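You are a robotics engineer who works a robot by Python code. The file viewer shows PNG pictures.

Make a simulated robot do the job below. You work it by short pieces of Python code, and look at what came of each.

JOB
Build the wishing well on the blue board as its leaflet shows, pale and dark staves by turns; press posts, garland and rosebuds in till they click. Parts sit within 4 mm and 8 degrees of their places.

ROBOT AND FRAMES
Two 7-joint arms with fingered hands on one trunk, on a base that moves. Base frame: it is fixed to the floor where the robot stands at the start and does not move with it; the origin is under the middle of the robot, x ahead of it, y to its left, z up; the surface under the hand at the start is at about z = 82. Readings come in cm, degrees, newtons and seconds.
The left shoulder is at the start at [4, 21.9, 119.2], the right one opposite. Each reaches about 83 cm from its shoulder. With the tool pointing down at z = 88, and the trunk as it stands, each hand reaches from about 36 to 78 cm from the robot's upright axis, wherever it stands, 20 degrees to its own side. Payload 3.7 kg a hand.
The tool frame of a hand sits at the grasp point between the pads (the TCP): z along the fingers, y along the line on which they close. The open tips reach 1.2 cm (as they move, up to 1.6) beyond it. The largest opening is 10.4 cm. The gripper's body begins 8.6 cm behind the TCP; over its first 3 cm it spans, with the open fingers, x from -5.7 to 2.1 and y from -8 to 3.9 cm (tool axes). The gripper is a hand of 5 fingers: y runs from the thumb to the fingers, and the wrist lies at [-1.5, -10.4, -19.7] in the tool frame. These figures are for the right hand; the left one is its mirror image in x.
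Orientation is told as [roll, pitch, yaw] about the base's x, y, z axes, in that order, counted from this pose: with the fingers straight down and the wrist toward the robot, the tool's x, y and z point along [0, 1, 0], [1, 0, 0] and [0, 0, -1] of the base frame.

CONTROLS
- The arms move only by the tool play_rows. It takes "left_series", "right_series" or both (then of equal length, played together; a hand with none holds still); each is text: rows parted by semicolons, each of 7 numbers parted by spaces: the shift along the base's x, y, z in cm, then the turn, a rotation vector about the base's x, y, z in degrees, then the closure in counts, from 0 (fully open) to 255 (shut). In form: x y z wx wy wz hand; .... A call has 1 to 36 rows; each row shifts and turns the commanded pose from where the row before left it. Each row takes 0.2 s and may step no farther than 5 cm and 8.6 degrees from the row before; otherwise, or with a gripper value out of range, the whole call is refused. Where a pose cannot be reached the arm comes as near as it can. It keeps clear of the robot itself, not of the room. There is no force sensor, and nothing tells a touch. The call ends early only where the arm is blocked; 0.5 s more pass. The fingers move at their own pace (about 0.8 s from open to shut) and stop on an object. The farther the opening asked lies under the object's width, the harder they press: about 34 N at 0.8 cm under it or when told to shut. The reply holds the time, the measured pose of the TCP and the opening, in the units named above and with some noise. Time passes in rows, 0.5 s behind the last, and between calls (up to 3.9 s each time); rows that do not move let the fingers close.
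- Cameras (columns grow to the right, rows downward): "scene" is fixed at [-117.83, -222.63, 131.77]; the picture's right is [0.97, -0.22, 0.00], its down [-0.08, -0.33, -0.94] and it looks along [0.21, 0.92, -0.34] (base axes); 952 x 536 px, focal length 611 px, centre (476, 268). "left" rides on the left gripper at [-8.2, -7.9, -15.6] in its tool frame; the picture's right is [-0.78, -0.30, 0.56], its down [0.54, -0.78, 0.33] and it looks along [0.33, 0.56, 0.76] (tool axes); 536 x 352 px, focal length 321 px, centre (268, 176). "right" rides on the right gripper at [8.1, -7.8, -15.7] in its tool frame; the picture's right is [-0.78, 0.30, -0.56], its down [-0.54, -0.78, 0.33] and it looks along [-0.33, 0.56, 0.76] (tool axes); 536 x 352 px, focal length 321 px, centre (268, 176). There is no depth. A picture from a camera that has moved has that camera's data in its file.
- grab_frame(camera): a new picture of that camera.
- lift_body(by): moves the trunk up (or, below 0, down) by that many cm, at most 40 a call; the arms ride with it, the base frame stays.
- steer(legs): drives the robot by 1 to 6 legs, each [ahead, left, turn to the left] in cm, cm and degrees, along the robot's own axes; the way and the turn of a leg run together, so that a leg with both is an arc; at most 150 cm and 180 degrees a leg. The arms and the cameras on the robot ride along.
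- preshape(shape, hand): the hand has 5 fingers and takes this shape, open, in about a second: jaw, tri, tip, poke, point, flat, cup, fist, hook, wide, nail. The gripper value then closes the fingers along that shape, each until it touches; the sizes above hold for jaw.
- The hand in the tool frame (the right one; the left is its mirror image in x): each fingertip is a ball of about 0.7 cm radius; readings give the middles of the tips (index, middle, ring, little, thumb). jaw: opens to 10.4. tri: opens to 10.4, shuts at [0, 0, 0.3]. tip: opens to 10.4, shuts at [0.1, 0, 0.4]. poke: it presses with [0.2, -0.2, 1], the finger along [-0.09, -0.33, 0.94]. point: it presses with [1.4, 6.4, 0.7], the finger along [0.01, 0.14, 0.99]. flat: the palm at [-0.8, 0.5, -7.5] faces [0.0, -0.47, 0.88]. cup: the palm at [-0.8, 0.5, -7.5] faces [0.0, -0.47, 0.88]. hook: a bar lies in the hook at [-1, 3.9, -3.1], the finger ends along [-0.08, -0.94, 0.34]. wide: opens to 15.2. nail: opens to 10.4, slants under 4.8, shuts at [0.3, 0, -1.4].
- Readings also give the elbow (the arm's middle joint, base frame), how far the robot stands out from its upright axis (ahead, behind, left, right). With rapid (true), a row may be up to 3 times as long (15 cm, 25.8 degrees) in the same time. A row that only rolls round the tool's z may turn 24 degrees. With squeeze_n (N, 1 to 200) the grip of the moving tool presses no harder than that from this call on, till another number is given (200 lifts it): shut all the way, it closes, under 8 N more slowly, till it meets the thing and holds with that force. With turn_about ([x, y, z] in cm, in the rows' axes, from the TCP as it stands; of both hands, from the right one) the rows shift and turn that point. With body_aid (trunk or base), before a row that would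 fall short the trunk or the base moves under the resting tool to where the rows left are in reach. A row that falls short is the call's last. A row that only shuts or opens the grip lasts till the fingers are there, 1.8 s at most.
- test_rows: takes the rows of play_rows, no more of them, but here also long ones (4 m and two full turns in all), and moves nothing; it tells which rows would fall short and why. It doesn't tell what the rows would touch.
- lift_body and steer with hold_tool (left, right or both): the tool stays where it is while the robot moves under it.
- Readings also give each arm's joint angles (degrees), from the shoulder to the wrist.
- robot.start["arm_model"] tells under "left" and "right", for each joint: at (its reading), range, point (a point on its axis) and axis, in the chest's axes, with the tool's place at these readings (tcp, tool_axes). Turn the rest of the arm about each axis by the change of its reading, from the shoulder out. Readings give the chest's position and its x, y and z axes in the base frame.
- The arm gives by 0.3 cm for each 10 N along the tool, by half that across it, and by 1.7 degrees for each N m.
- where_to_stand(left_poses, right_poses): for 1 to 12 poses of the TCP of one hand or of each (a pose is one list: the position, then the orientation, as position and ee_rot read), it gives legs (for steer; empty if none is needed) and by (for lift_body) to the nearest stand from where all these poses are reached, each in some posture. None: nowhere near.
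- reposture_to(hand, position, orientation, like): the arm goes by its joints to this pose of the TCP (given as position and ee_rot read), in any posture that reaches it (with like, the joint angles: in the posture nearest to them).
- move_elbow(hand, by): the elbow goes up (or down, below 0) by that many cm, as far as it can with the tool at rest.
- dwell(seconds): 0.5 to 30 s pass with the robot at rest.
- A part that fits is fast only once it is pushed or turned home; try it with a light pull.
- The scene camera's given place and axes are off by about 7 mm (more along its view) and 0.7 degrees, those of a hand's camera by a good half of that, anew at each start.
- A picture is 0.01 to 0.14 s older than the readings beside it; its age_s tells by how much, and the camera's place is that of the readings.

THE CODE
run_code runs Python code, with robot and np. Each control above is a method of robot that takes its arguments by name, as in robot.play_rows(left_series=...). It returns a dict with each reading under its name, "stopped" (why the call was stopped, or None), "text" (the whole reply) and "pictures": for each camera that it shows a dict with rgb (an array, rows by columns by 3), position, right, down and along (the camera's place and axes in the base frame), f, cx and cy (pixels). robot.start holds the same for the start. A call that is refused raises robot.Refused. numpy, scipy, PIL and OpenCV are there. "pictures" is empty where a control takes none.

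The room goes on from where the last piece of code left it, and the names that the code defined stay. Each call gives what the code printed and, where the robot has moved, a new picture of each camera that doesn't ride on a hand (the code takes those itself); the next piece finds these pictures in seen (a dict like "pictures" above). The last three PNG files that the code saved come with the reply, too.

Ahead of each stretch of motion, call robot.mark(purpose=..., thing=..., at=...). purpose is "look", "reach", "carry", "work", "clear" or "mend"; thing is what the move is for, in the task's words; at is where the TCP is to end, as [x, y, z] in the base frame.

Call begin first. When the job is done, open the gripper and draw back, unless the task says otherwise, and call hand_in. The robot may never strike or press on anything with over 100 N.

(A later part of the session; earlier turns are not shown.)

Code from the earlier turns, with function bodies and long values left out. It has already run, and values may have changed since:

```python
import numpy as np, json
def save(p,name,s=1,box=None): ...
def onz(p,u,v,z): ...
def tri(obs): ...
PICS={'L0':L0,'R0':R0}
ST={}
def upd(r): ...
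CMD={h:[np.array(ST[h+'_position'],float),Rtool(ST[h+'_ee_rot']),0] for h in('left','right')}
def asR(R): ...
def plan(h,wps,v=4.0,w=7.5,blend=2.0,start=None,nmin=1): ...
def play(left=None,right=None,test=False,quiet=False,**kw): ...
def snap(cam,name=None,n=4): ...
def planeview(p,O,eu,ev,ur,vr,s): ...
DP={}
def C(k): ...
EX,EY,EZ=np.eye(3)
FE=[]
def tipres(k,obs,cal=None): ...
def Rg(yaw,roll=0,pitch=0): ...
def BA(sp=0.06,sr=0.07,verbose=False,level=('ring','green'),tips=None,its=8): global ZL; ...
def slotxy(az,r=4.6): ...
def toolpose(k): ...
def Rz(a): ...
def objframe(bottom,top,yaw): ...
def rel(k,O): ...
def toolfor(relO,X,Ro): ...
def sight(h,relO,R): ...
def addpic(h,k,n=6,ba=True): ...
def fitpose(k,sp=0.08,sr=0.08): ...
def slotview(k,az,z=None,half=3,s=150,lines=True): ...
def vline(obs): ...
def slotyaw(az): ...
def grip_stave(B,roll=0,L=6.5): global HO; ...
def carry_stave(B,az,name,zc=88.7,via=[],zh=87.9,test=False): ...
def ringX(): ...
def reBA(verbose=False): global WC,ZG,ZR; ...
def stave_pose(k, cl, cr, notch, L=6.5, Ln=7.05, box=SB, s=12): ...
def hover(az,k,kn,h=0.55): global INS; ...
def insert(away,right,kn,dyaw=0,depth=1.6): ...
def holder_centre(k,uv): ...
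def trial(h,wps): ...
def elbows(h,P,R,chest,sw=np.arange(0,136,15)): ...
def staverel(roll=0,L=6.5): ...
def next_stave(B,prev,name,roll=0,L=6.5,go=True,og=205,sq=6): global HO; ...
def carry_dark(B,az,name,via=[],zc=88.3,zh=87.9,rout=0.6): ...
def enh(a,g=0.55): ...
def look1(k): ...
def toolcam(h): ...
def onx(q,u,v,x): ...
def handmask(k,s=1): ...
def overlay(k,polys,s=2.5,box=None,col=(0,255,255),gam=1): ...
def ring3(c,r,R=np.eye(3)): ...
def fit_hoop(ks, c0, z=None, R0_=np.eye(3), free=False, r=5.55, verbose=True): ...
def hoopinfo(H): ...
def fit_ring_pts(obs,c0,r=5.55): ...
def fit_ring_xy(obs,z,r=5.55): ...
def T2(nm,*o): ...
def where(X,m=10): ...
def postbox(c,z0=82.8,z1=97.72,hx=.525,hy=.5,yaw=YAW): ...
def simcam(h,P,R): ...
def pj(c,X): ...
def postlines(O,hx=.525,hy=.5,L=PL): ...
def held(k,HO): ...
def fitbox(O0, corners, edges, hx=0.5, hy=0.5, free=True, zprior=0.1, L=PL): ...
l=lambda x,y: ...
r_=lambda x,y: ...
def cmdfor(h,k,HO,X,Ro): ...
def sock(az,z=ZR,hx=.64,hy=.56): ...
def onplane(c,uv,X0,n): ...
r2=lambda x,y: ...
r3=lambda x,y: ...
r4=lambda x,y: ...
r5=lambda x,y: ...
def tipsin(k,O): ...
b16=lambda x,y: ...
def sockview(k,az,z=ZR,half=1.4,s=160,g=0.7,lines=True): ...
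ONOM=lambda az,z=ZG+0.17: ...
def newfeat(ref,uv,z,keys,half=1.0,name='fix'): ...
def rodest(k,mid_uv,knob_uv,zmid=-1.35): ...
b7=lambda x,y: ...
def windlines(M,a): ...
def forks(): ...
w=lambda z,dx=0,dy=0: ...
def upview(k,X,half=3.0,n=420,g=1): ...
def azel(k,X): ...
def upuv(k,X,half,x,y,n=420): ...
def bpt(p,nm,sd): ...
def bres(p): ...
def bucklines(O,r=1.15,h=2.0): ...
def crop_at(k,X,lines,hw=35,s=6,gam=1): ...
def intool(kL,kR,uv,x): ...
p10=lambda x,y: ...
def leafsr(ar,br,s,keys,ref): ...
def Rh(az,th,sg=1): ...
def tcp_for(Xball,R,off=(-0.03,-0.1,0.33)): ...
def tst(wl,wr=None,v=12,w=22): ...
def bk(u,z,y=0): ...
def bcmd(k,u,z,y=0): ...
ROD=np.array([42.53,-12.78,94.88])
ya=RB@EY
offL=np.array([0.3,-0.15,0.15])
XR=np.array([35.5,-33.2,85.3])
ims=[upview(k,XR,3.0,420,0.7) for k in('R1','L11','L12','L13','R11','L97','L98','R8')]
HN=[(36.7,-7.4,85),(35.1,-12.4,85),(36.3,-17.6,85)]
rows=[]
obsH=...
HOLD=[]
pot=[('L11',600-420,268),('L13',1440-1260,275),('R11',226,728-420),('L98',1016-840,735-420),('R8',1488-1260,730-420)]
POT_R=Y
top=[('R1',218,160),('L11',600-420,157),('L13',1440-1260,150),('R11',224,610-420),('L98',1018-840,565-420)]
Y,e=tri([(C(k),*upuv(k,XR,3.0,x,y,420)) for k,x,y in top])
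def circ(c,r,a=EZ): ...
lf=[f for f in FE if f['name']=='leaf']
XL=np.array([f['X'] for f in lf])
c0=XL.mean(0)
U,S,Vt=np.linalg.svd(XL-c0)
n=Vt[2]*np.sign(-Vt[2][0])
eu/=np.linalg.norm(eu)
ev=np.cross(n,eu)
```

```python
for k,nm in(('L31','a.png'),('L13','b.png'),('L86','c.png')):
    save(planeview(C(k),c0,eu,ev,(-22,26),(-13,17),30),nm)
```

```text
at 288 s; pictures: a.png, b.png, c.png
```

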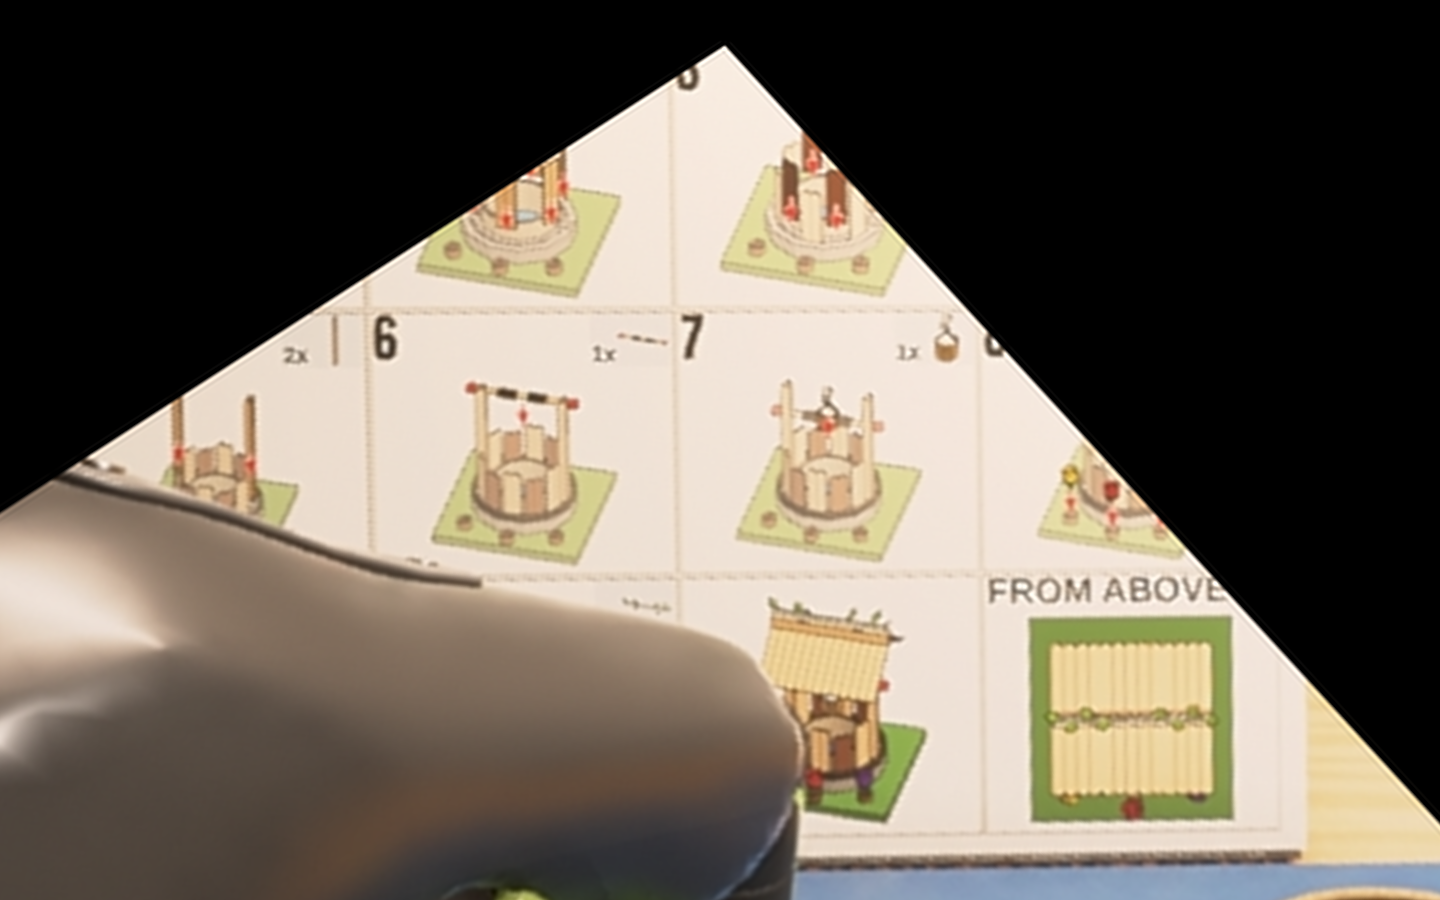

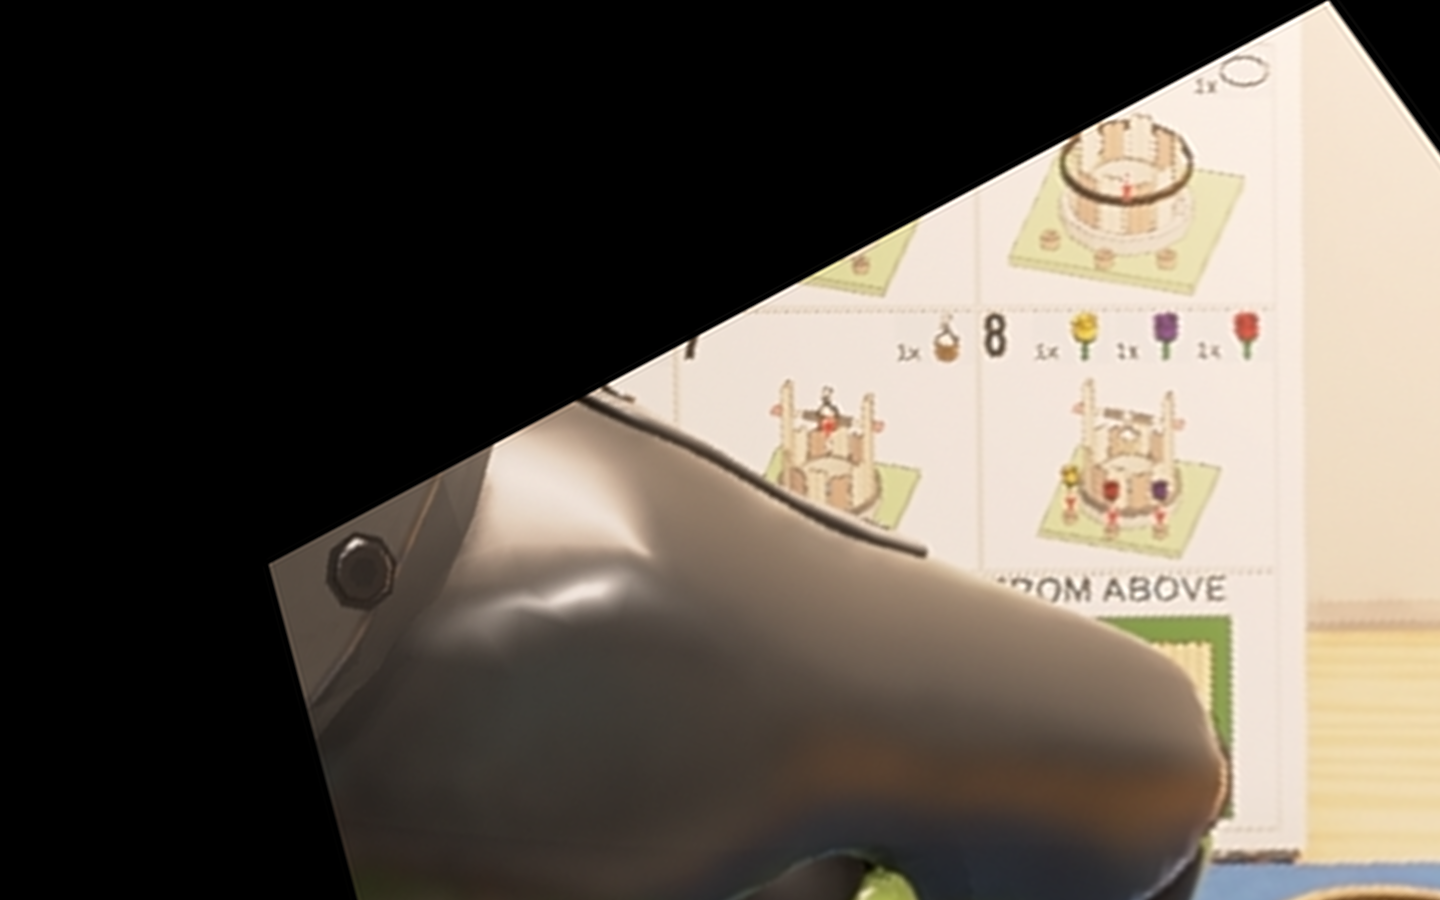

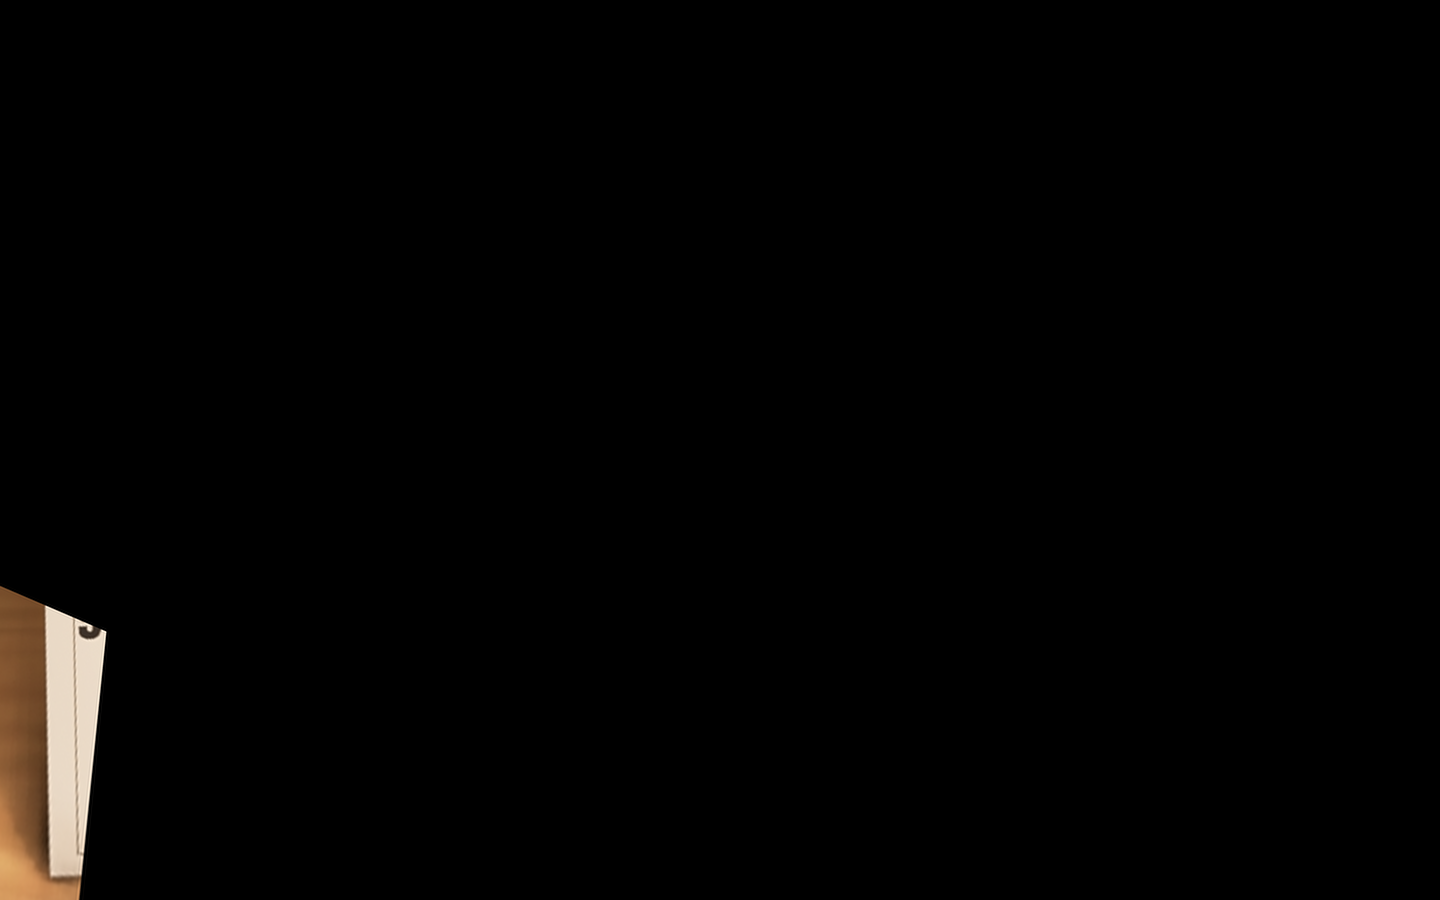

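```python
XP=np.array([35.7,-38.9,85.0]);XY=np.array([35.5,-44.4,85.0])
r1=[upview(k,XP,3.0,400,0.7) for k in('R1','L11','R8','L97')]
r2=[upview(k,XY,3.0,400,0.7) for k in('R1','R0','L97','L98')]
save(np.vstack([np.hstack(r1),np.hstack(r2)]),'a.png')
ch=ST['chest position']
for nm,X,az in(('purple pot',XP,-35),('yellow pot',XY,-35),('red pot',POT_R+[0,0,2],-35),('R',HOLD[2]+[0,0,2],10),('M',HOLD[1]+[0,0,2],0),('L',HOLD[0]+[0,0,2],0)):
    print(nm,elbows('right',X,Rh(az,35),ch))
print(ST['right_joint angles'],ST['right_elbow'],ST['stands out'])
```

```text
purple pot d 35 0:(y-59.1 z87 j73) 15:(y-63.6 z88 j76) 30:(y-67.2 z90 j79) 45:(y-69.6 z94 j81) 60:(y-70.8 z98 j81) 75:(y-70.6 z103 j80) 90:(y-69.0 z109 j78) 105:(y-66.2 z115 j74) 120:(y-62.3 z120 j70) 135:(y-57.5 z124 j65)
yellow pot d 32 0:(y-61.5 z87 j71) 15:(y-66.8 z88 j74) 30:(y-71.2 z90 j76) 45:(y-74.4 z93 j77) 60:(y-76.2 z98 j77) 75:(y-76.4 z103 j76) 90:(y-75.0 z109 j75) 105:(y-72.2 z115 j72) 120:(y-68.1 z120 j69) 135:(y-63.0 z124 j66)
red pot d 38 0:(y-55.7 z88 j74) 15:(y-59.5 z89 j79) 30:(y-62.5 z91 j82) 45:(y-64.4 z94 j83) 60:(y-65.3 z99 j83) 75:(y-64.9 z104 j82) 90:(y-63.4 z110 j79) 105:(y-60.8 z115 j75) 120:(y-57.3 z120 j69) 135:(y-53.1 z125 j63)
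R d 46 0:(y-49.7 z92 j65) 15:(y-53.0 z92 j63) 30:(y-55.7 z94 j59) 45:(y-57.7 z97 j54) 60:(y-58.8 z101 j49) 75:(y-58.9 z106 j43) 90:(y-58.1 z111 j37) 105:(y-56.3 z115 j31) 120:(y-53.7 z120 j25) 135:(y-50.5 z124 j21)
M d 49 0:(y-45.9 z94 j60) 15:(y-48.3 z94 j60) 30:(y-50.2 z96 j59) 45:(y-51.5 z99 j57) 60:(y-52.1 z102 j54) 75:(y-52.0 z106 j50) 90:(y-51.1 z111 j45) 105:(y-49.5 z115 j40) 120:(y-47.4 z119 j35) 135:(y-44.8 z123 j29)
L d 54 0:(y-42.1 z97 j53) 15:(y-43.9 z98 j53) 30:(y-45.3 z99 j52) 45:(y-46.3 z101 j50) 60:(y-46.8 z104 j47) 75:(y-46.7 z107 j44) 90:(y-46.1 z111 j40) 105:(y-44.9 z114 j35) 120:(y-43.4 z117 j29) 135:(y-41.5 z120 j24)
[58.2, 25.1, -71.2, 90.2, 86.8, -23.9, -26.9] [24.73, -74.04, 104.46] [56.5, 32.2, 60.8, 40.8]
at 288 s; pictures: a.png
```

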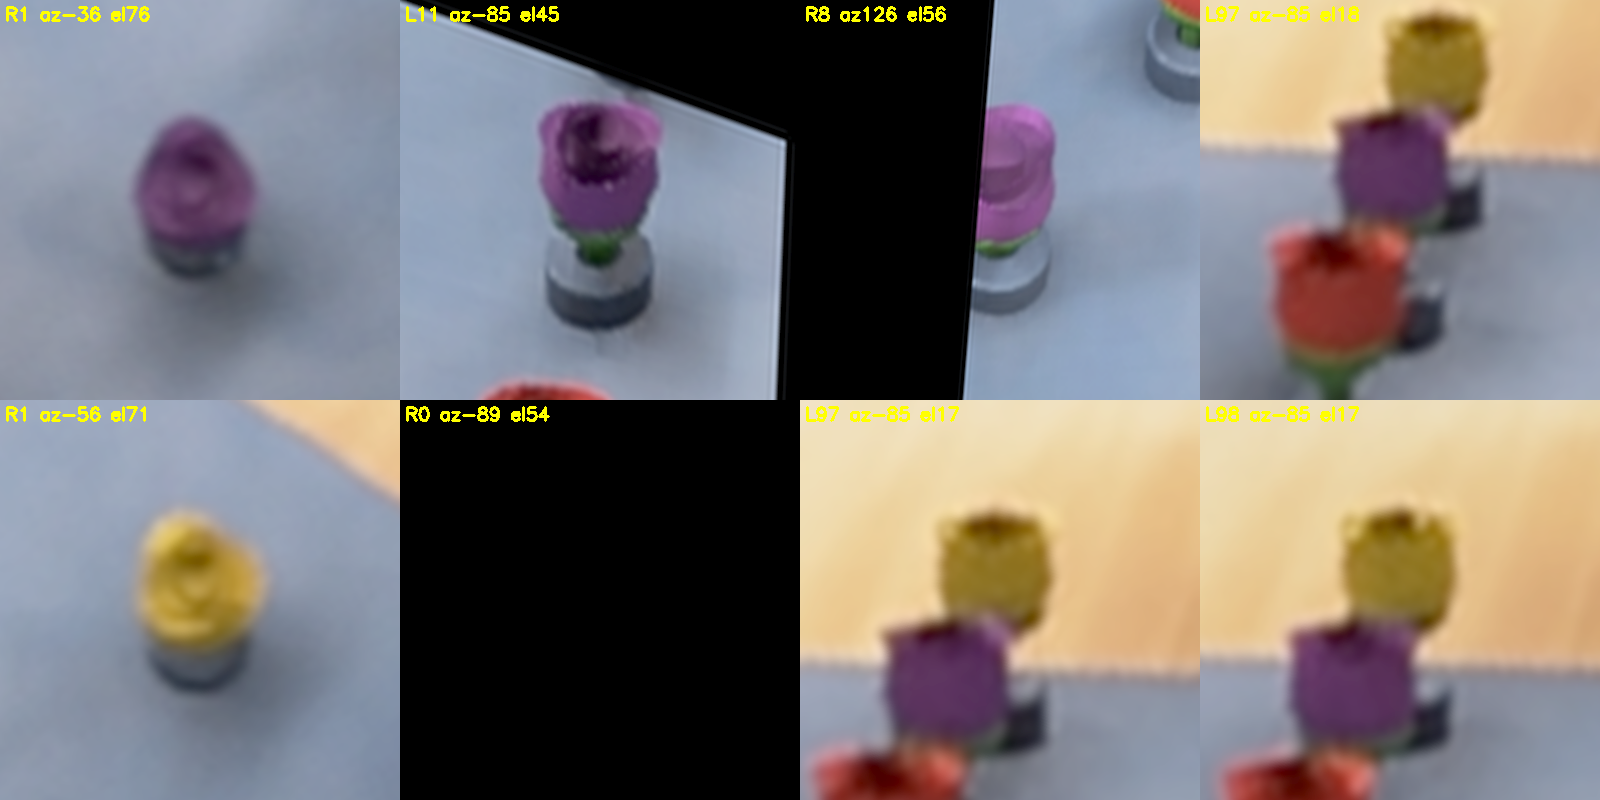

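```python
pot=[('L11',599-400,263),('R8',996-800,250)]
print([onz(C(k),*upuv(k,XP,3.0,x,y,400),83.56).round(2) for k,x,y in pot])
print('purple top',onz(C('R1'),*upuv('R1',XP,3.0,196,185,400),86.2).round(2),'yellow top',onz(C('R1'),*upuv('R1',XY,3.0,197,585-400,400),86.2).round(2),'red',onz(C('R1'),*upuv('R1',XR,3.0,218,160,420),86.2).round(2))
def budlines(B,a=EZ):
    # B = stem end, a = axis
    a=np.array(a,float)/np.linalg.norm(a);B=np.array(B,float)
    return [np.array([B,B+a*3.45]),circ(B,.2,a),circ(B+a*1.4,.2,a),circ(B+a*2.0,.72,a),circ(B+a*2.65,.87,a),circ(B+a*3.45,.87,a)]
def holdlines(H): return [circ(H,.75),circ(H,.34),circ(np.array(H)-[0,0,1.18],.75)]
BUD={'red':np.array([35.96,-33.42,82.78]),'purple':np.array([35.73,-38.9,82.78]),'yellow':np.array([35.5,-44.38,82.78])}
L=sum([budlines(b) for b in BUD.values()],[])
save(np.hstack([crop_at('L11',BUD['red']+[0,-1,2],L,45,6,0.7),crop_at('L97',BUD['purple']+[0,0,2],L,30,9,0.7),crop_at('R1',BUD['purple']+[0,0,2],L,67,540/134,0.7)[:540]]),'a.png')
PL,RL_=np.array([43.6,-1.6,93.4]),Rg(-75,0,-40)
c=simcam('left',PL+offL,RL_);print(c['position'],pj(c,np.array(HOLD)).round(),pj(c,np.array(list(BUD.values()))).round())
RP=Rh(-35,35);offR=np.array([0.1,-0.05,0.3])
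Pg=tcp_for(BUD['purple']+[0,0,2.65],RP)-offR
wr=[(Pg+RP@[0,0,-3.0],RP,178)]
tst([(PL,RL_,255)],wr)
c=simcam('right',wr[0][0],RP);print(c['position'],pj(c,np.array(list(BUD.values()))).round())
```

```text
[array([ 35.72, -38.95,  83.56]), array([ 35.66, -38.95,  83.56])]
purple top [ 35.69 -38.82  86.2 ] yellow top [ 35.44 -44.23  86.2 ] red [ 36.04 -33.31  86.2 ]
[ 31.84094925  11.57262299 100.47122907] [[451. 241.]
 [465. 189.]
 [442. 163.]] [[441. 117.]
 [439. 103.]
 [437.  91.]]
Traceback (most recent call last):
  File "code182", line 17, in <module>
    tst([(PL,RL_,255)],wr)
    ~~~^^^^^^^^^^^^^^^^^^^
  File "code156", line 5, in tst
    r=robot.test_rows(**kw);print(len(pl),r['text'].split('left fingertips')[0][:330].replace('\n',' | '))
Refused: give rows for one hand, or as many for the one as for the other
at 288 s; pictures: a.png
```

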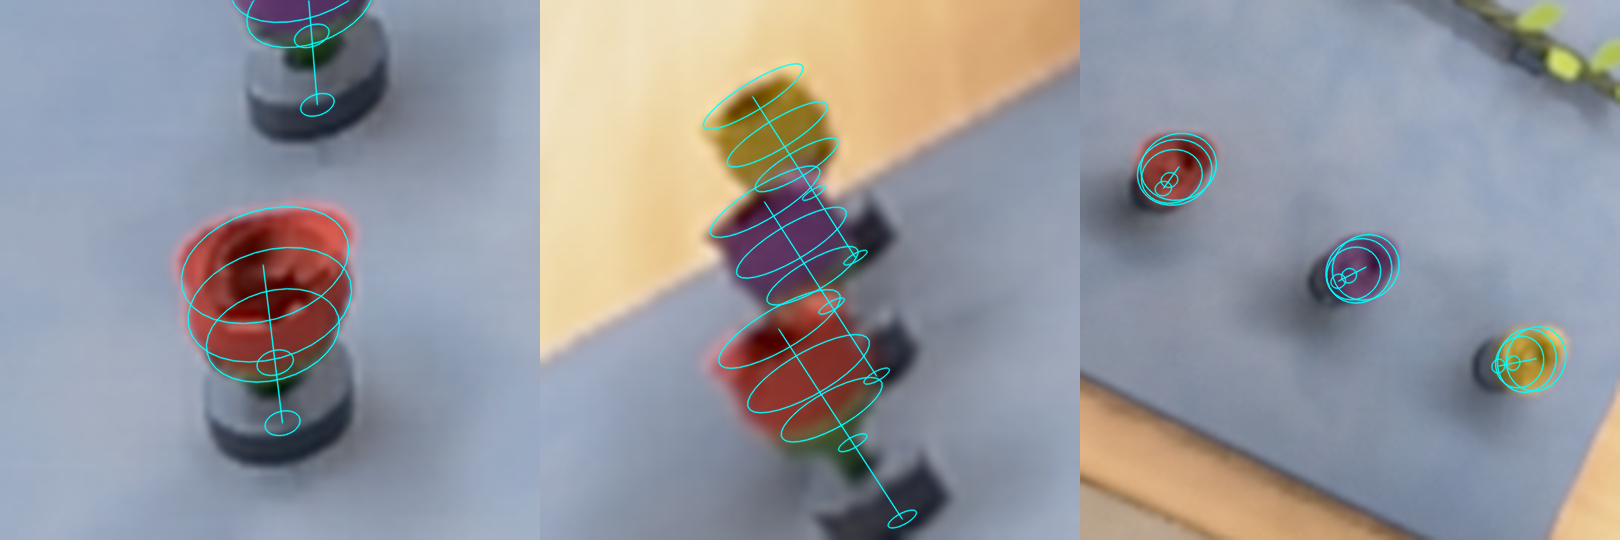

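```python
BUD={'red':np.array([35.95,-33.43,82.78]),'purple':np.array([35.72,-38.93,82.78]),'yellow':np.array([35.49,-44.42,82.78])}
Pg=tcp_for(BUD['purple']+[0,0,2.67],RP)-offR
pl=plan('left',[(CMD['left'][0]+ya*1.5,None,None,1.0),(PL,RL_,255,1.2)])
Ph=Pg+np.array([0,0,2.6])
pr=plan('right',[(Ph+[1.5,0.8,3.0],RP,178,3),(Ph,RP,178,1.5)])
print(len(pl),len(pr),Ph)
r=play(left=pl,right=pr,test=True)
c=simcam('right',Ph,RP);print(c['position'],pj(c,np.array(list(BUD.values()))).round())
trial('right',[(Ph,RP,178),(Pg,RP,178),(HOLD[2]+[0,0,5],Rh(10,35),178),(HOLD[1]+[0,0,2],Rh(0,35),178),(HOLD[0]+[0,0,1.5],Rh(0,35),178),(BUD['yellow']+[0,0,2.3],RP,178)])
```

```text
5 11 [ 35.50217806 -38.67542273  88.00311288]
every row is in reach
left fingertips at the last pose, as now bent (base frame): [[43.4, -2.5, 93.4], [43.8, 2.2, 97.9], [45.2, 3.1, 98.3], [46.2, 3.8, 98.5], [43.7, -1.7, 93.0]]
right fingertips at the last pose, as now bent (base frame): [[36.8, -37.4, 88.0], [33.7, -37.9, 92.6], [34.3, -38.6, 94.2], [34.6, -39.0, 95.4], [34.6, -40.4, 88.0]]
[ 18.1829627  -36.07041937  96.18915202] [[206. 149.]
 [198. 230.]
 [190. 314.]]
every row is in reach
at 288 s; pictures: scene
```

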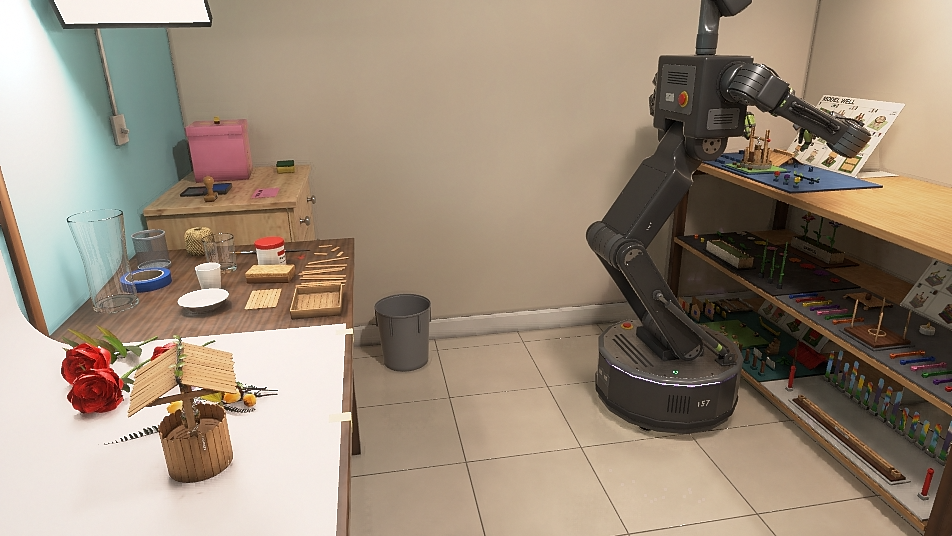

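```python
robot.mark(purpose='reach',thing='purple rosebud',at=[float(x) for x in (Pg+offR).round(2)])
play(left=pl,right=pr,squeeze_n=10)
upd(robot.dwell(seconds=0.5))
addpic('left','L99');addpic('right','R57')
for k in('L99','R57'):
    if k not in DP: DP[k]=np.zeros(6)
L=sum([budlines(b) for b in BUD.values()],[])+sum([holdlines(h) for h in HOLD],[])
save(overlay('L99',L+windlines(ROD,ya),5,(270,40,520,300),gam=0.8),'a.png')
save(overlay('R57',L,2.5,gam=0.8),'b.png')
print(ST['right_fingertips'])
```

```text
t 291.0 rows 11
left [44.06 -1.93 93.48] [0.1, -40.1, -75.9] err [ 0.46 -0.33  0.08] [-0.1 -0.1 -0.8] open 0.0 q [42.9, 56.8, -36.6, 48.2, 141.6, -92.3, -98.6] elb [13.4, 7.46, 106.54]
right [ 35.46 -38.68  88.48] [-35.3, -0.4, 55.1] err [-0.04 -0.    0.48] [ 0.2 -0.5  0.1] open 3.09 q [53.4, 18.8, -86.4, 122.8, 6.9, -90.7, 27.2] elb [23.78, -70.61, 101.1]
L99 5 feat, med px 0.14 dp [ 0.03  0.04 -0.08 -0.   -0.01  0.01] tool [44.05 -1.71 93.46] [  0.1 -40.2 -75.9] -cmd [ 0.45 -0.11  0.06]
R57 62 feat, med px 0.08 dp [-0.03 -0.03  0.02 -0.11 -0.13 -0.01] tool [ 35.5  -38.5   88.44] [-35.3  -0.5  55. ] -cmd [0.   0.17 0.44]
[[0.01, 2.24, 0.38], [-0.9, -0.41, -4.72], [-2.59, -0.74, -5.56], [-3.59, -0.84, -6.26], [-0.01, -2.28, 0.38]]
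at 292 s; pictures: scene, a.png, b.png
```

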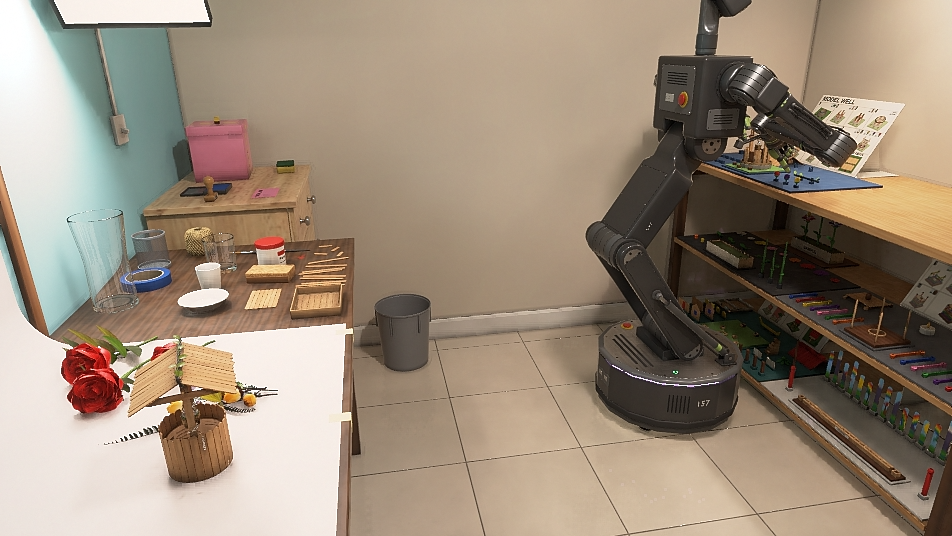

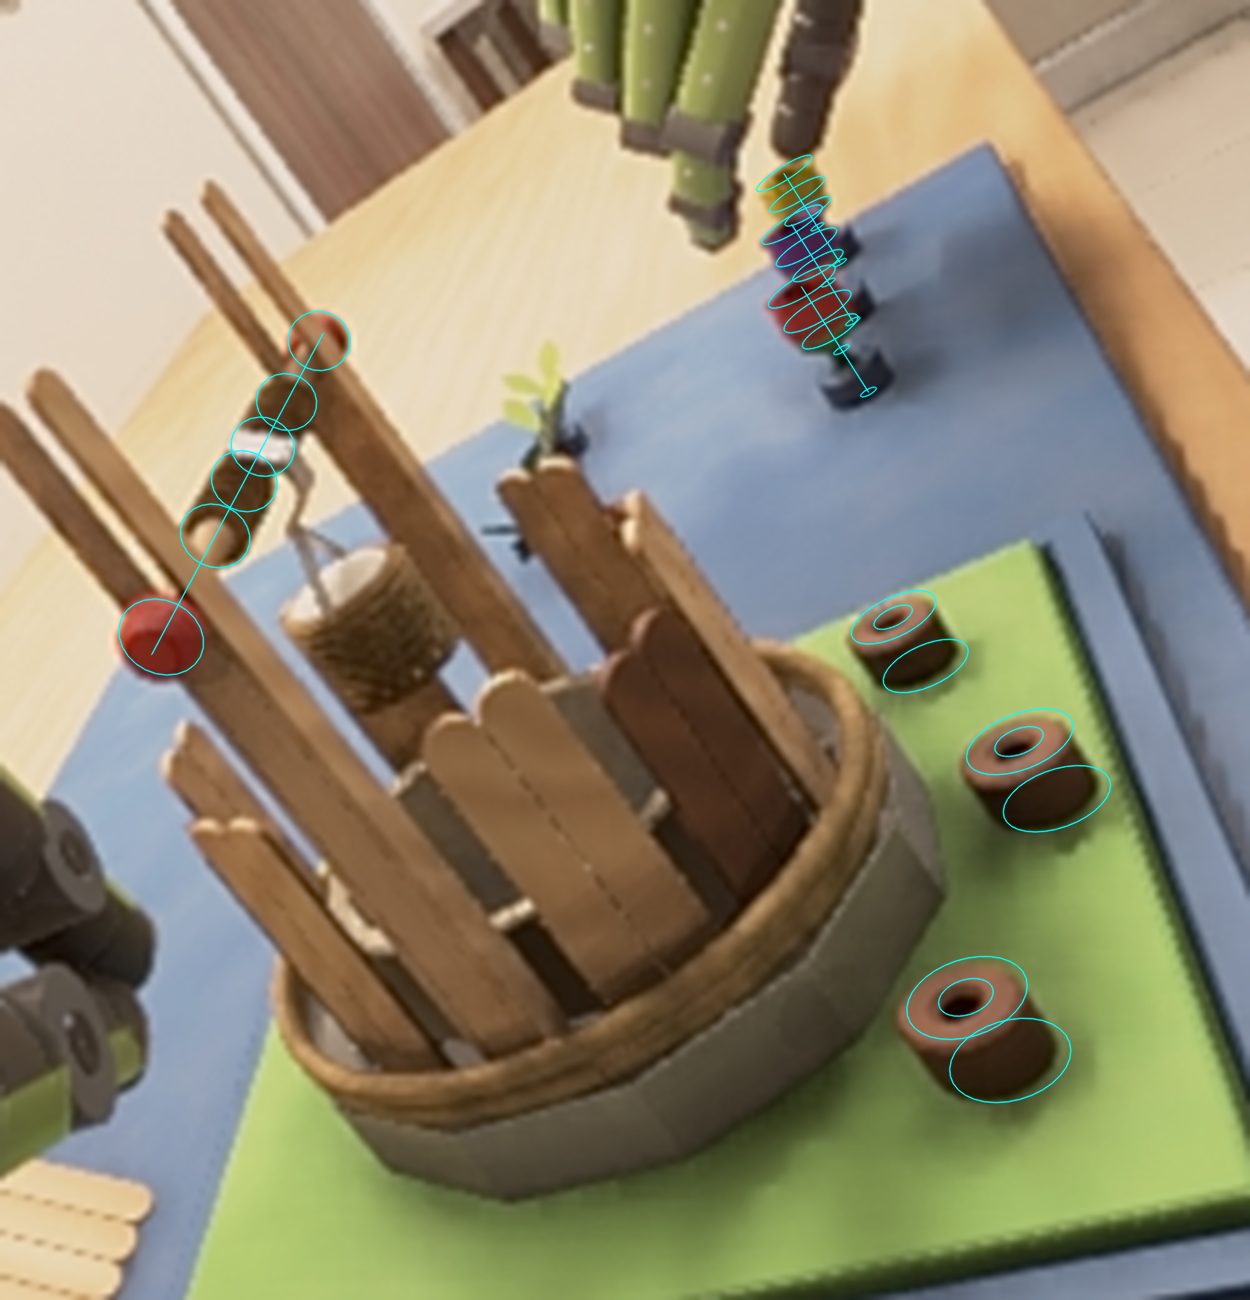

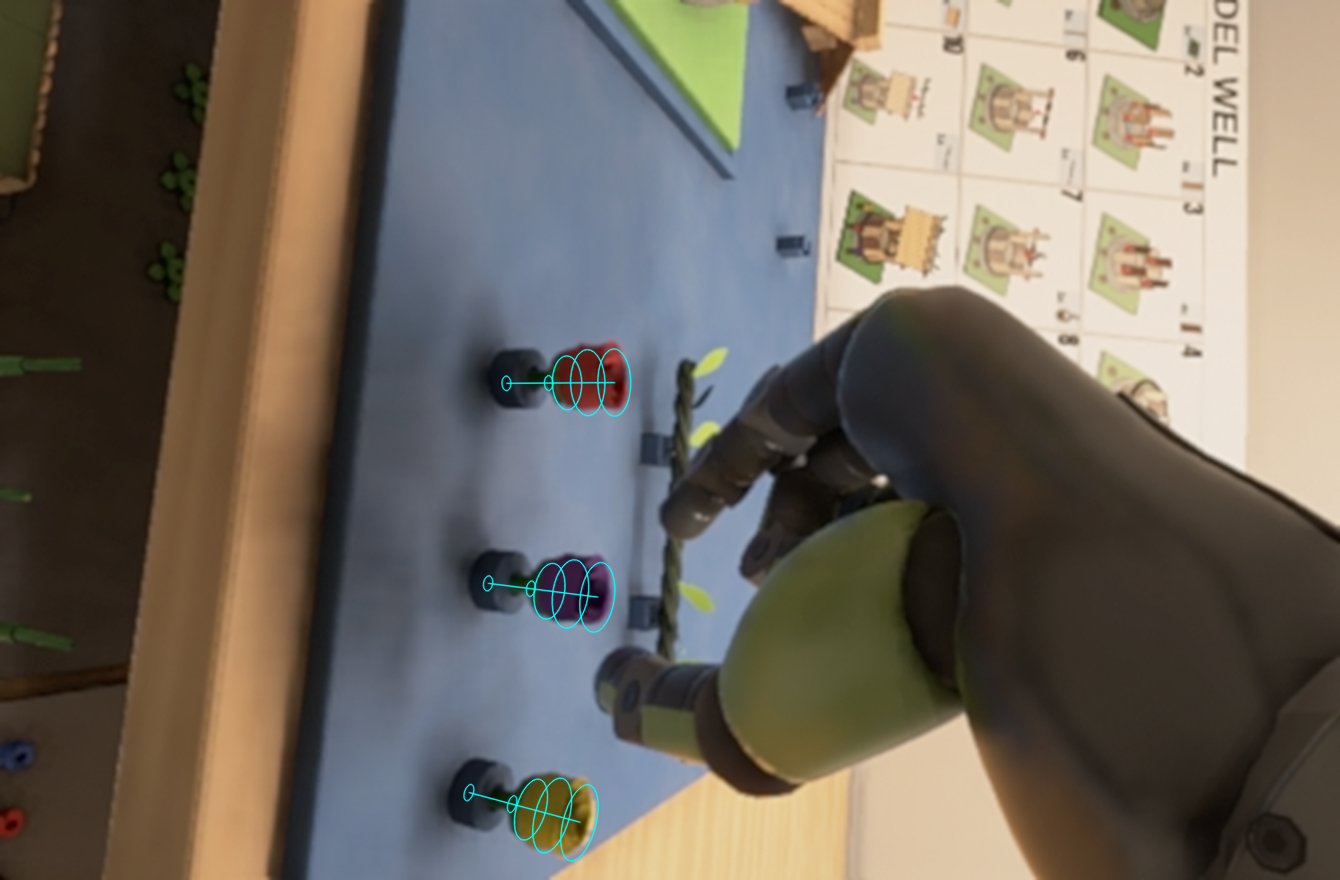

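```python
def rcmd(k,Xball,R,h='right',off=(-0.02,-0.07,0.36)):
    Pa,Ra=toolpose(k);return tcp_for(Xball,R,off)+(CMD[h][0]-Pa),CMD[h][1]@Ra.T@R
P,R=rcmd('R57',np.array([35.72,-38.87,85.45]),RP)
play(right=plan('right',[(P,R,178,1.0)]))
upd(robot.dwell(seconds=0.5))
addpic('right','R58');addpic('left','L100')
Pa,Ra=toolpose('R58');tp=np.array(ST['right_fingertips']);print(tp[[0,4]],Pa+Ra@tp[[0,4]].mean(0))
bl=[circ(Pa+Ra@t,0.7,C('R58')['position']-Pa) for t in tp[[0,4]]]
save(np.hstack([overlay('R58',budlines(BUD['purple'])+bl,6,(200,180,320,310),gam=0.7),overlay('R58',[],6,(200,180,320,310),gam=0.7)]),'a.png')
save(crop_at('L100',BUD['purple']+[0,0,2],budlines(BUD['purple']),40,8,0.8),'b.png')
```

```text
t 292.7 rows 4
right [ 35.62 -38.91  85.53] [-34.9, 0.5, 54.9] err [ 0.04 -0.05  0.23] [-0.1 -0.1 -0.1] open 3.1 q [51.1, 19.4, -88.2, 119.9, 4.6, -87.3, 27.6] elb [23.23, -70.89, 99.87]
R58 67 feat, med px 0.08 dp [-0.07  0.19 -0.01  0.06 -0.04  0.1 ] tool [ 35.53 -38.7   85.7 ] [-35.    0.3  55.1] -cmd [-0.04  0.16  0.4 ]
L100 5 feat, med px 0.15 dp [ 0.03  0.04 -0.08 -0.   -0.01  0.01] tool [44.05 -1.69 93.46] [  0.1 -40.2 -75.9] -cmd [ 0.45 -0.09  0.06]
[[ 0.01  2.24  0.38]
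 [-0.01 -2.28  0.38]] [ 35.69868801 -38.84517676  85.3849817 ]
at 293 s; pictures: scene, a.png, b.png
```

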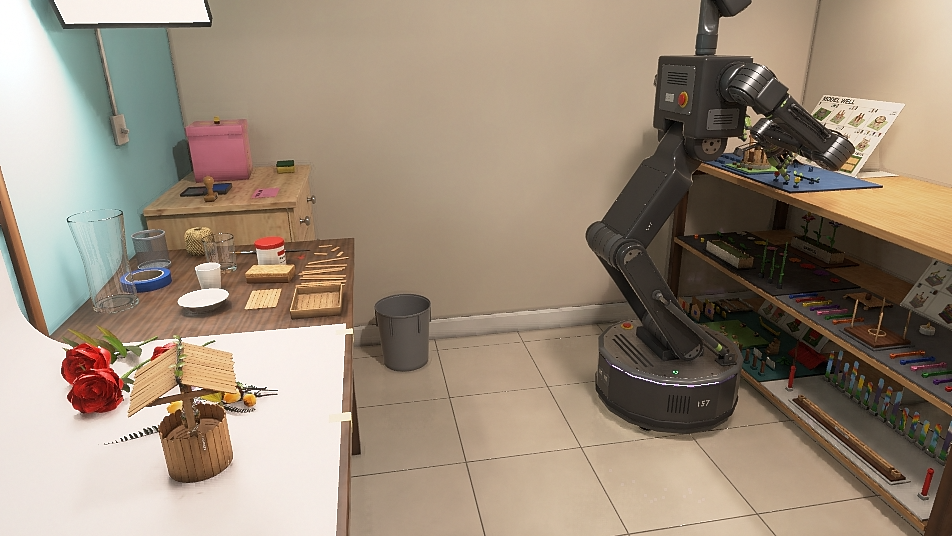

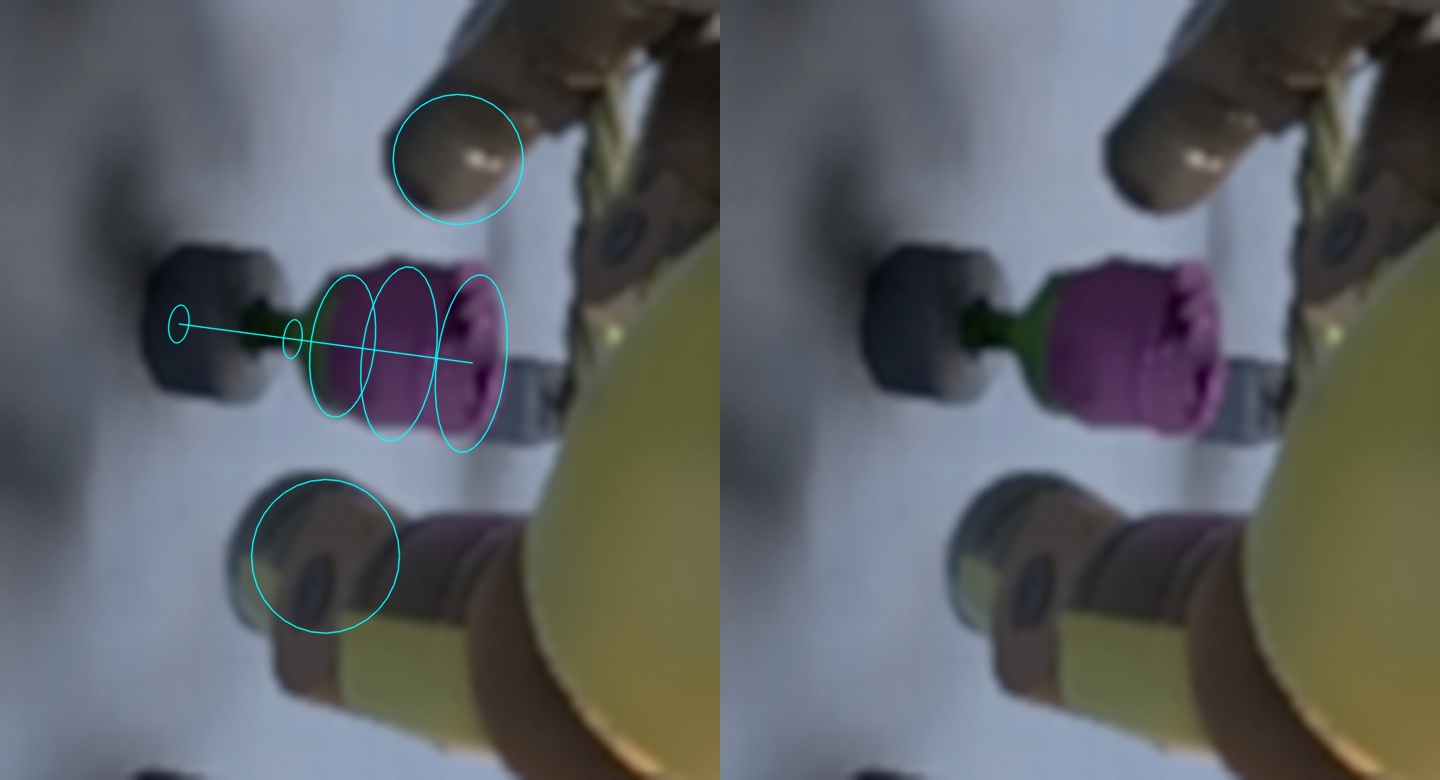

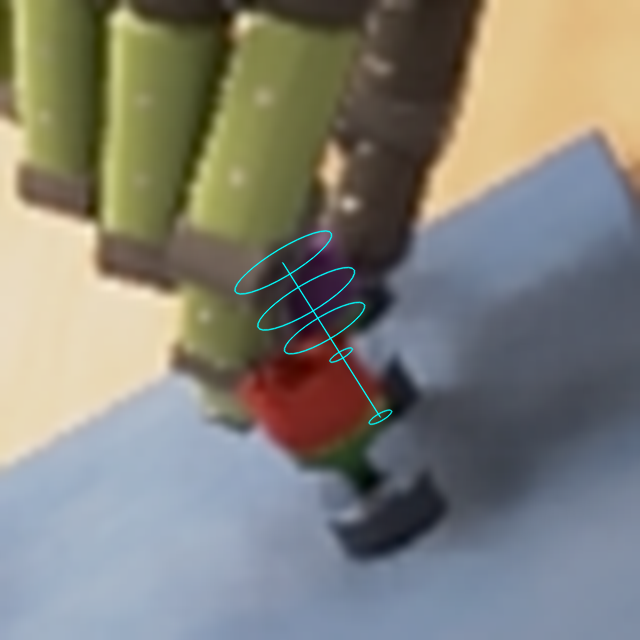

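```python
P,R,g=CMD['right']
play(right=[[P,R,255]],squeeze_n=6,quiet=True)
snap('right','R59');DP['R59']=DP['R58'].copy()
print(ST['right_fingertips'],ST['right_opening'])
robot.mark(purpose='carry',thing='purple rosebud',at=[36.3,-17.6,87.0])
play(right=plan('right',[(P+[0,0,1.2],R,255,0.5),(P+[0,0,4.3],R,255,1.3)]))
upd(robot.dwell(seconds=0.5))
addpic('right','R60');addpic('left','L101')
print(ST['right_fingertips'],ST['right_opening'])
bx=(200,190,310,290)
save(np.hstack([overlay(k,[],5,bx,gam=0.7) for k in('R58','R59','R60')]),'a.png')
save(crop_at('L101',BUD['purple']+[0,0,5],budlines(BUD['purple']+[0,0,4.3]),40,8,0.8),'b.png')
```

```text
[[0.1, 1.42, 0.33], [-0.83, -0.35, -5.07], [-2.5, -0.71, -6.02], [-3.58, -0.79, -6.61], [-0.07, -1.38, 0.33]] 1.64
t 296.3 rows 6
right [ 35.57 -38.75  90.15] [-34.9, 0.5, 55.1] err [-0.01  0.11  0.55] [-0.1 -0.1  0.1] open 1.63 q [55.4, 18.2, -84.6, 124.0, 10.6, -93.0, 26.2] elb [24.86, -70.33, 101.81]
R60 61 feat, med px 0.07 dp [-0.08  0.14  0.06  0.03 -0.07  0.05] tool [ 35.59 -38.58  90.14] [-35.    0.4  55.1] -cmd [0.01 0.28 0.54]
L101 5 feat, med px 0.14 dp [ 0.03  0.03 -0.08 -0.   -0.01  0.01] tool [44.05 -1.7  93.46] [  0.1 -40.2 -75.9] -cmd [ 0.45 -0.1   0.06]
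[[0.1, 1.42, 0.33], [-0.89, -0.33, -5.84], [-2.52, -0.47, -6.48], [-3.67, -0.48, -7.15], [-0.07, -1.38, 0.33]] 1.63
at 297 s; pictures: scene, a.png, b.png
```

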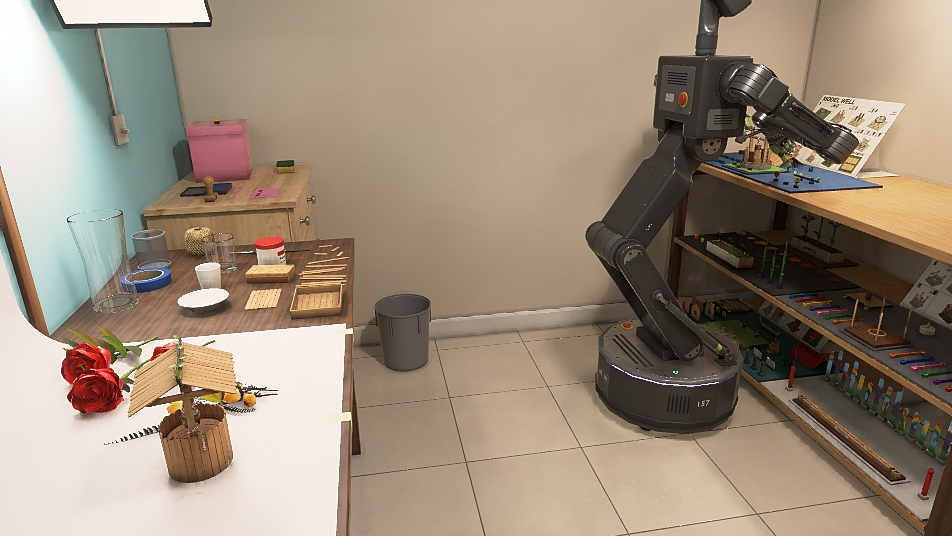

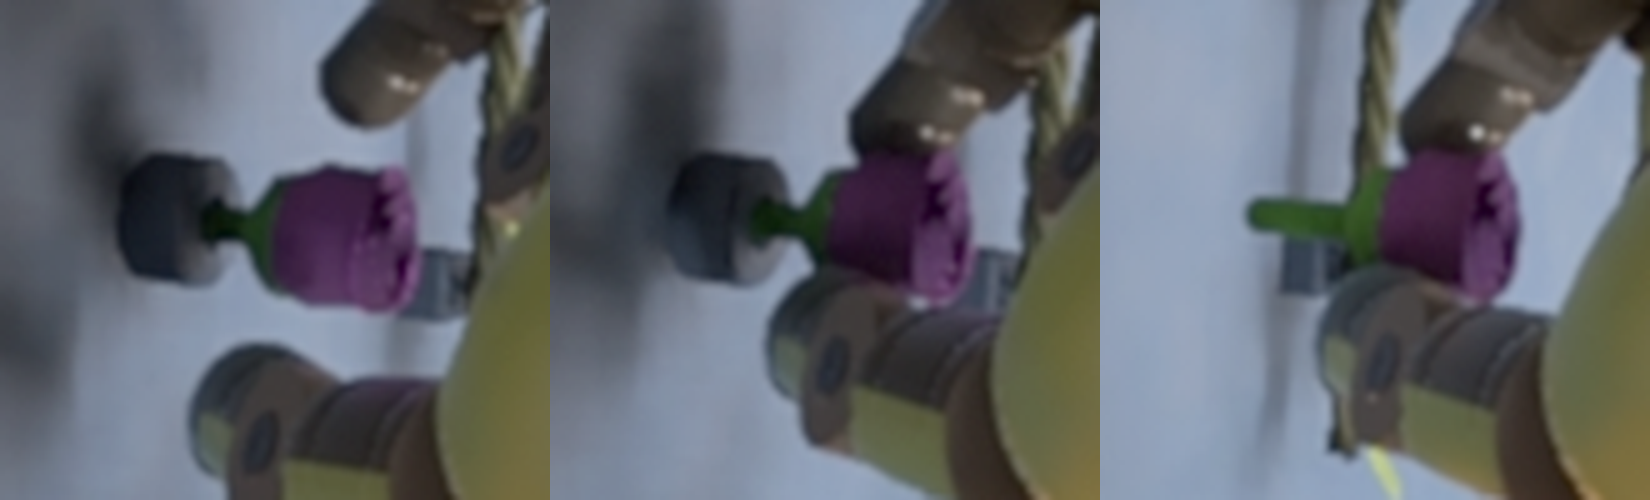

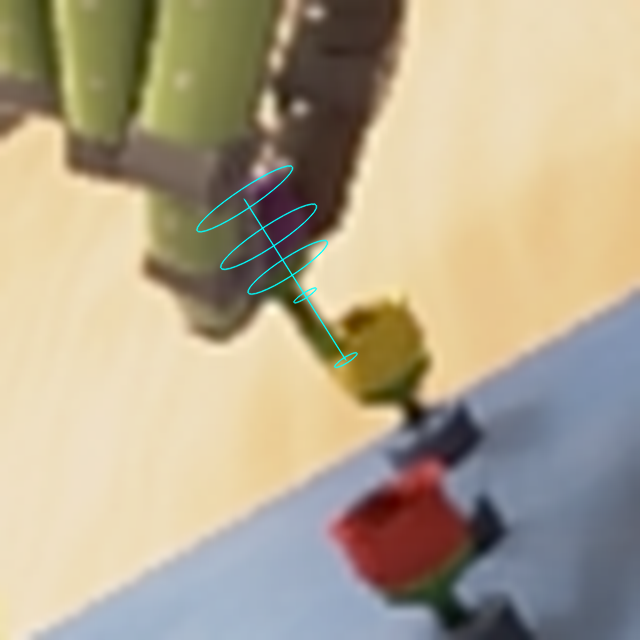

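```python
HBUD=rel('R58',(np.array([35.72,-38.85,82.78]),Rz(-35)));print(HBUD[0])
def budcmd(k,Xend,az): return cmdfor('right',k,HBUD,Xend,Rz(az))
P,R=budcmd('R60',HOLD[2]+[0,0,0.6],10)
wr=[(P+[-0.6,-2.5,2.0],R,None,3.5),(P+[0,0,0.8],R,None,1.5),(P,R,None,0.6)]
play(right=plan('right',wr))
upd(robot.dwell(seconds=0.5))
addpic('right','R61');addpic('left','L102')
X,Ro=held('R61',HBUD);print(X-HOLD[2])
L=budlines(X,Ro[:,2])+holdlines(HOLD[2])
save(np.hstack([crop_at('R61',HOLD[2]+[0,0,1],L,45,8,0.7),crop_at('L102',HOLD[2]+[0,0,1],L,30,12,0.7)]),'a.png')
save(np.hstack([upview(k,HOLD[2]+[0,0,0.8],2,700,0.7) for k in('R61','L102')]),'b.png')
save(PICS['L102'],'c.png',2)
```

```text
[1.47734753 0.00376655 2.52552711]
t 299.3 rows 11
right [ 36.12 -18.08  88.11] [-35.2, 0.0, 100.2] err [-0.04 -0.11  0.25] [ 0.3 -0.4  0.2] open 1.62 q [63.3, -1.0, -89.5, 93.1, 33.7, -51.2, -8.9] elb [27.8, -59.85, 104.98]
R61 3 feat, med px 0.20 dp [-0.03  0.04  0.01  0.03 -0.01  0.04] tool [ 36.17 -17.93  88.18] [-3.520e+01 -1.000e-01  1.002e+02] -cmd [0.02 0.04 0.32]
L102 5 feat, med px 0.14 dp [ 0.04  0.04 -0.09  0.   -0.01  0.  ] tool [44.07 -1.68 93.44] [  0.1 -40.2 -75.9] -cmd [ 0.47 -0.08  0.04]
[ 0.00959171 -0.21026097  0.37821152]
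at 300 s; pictures: scene, a.png, b.png, c.png
```

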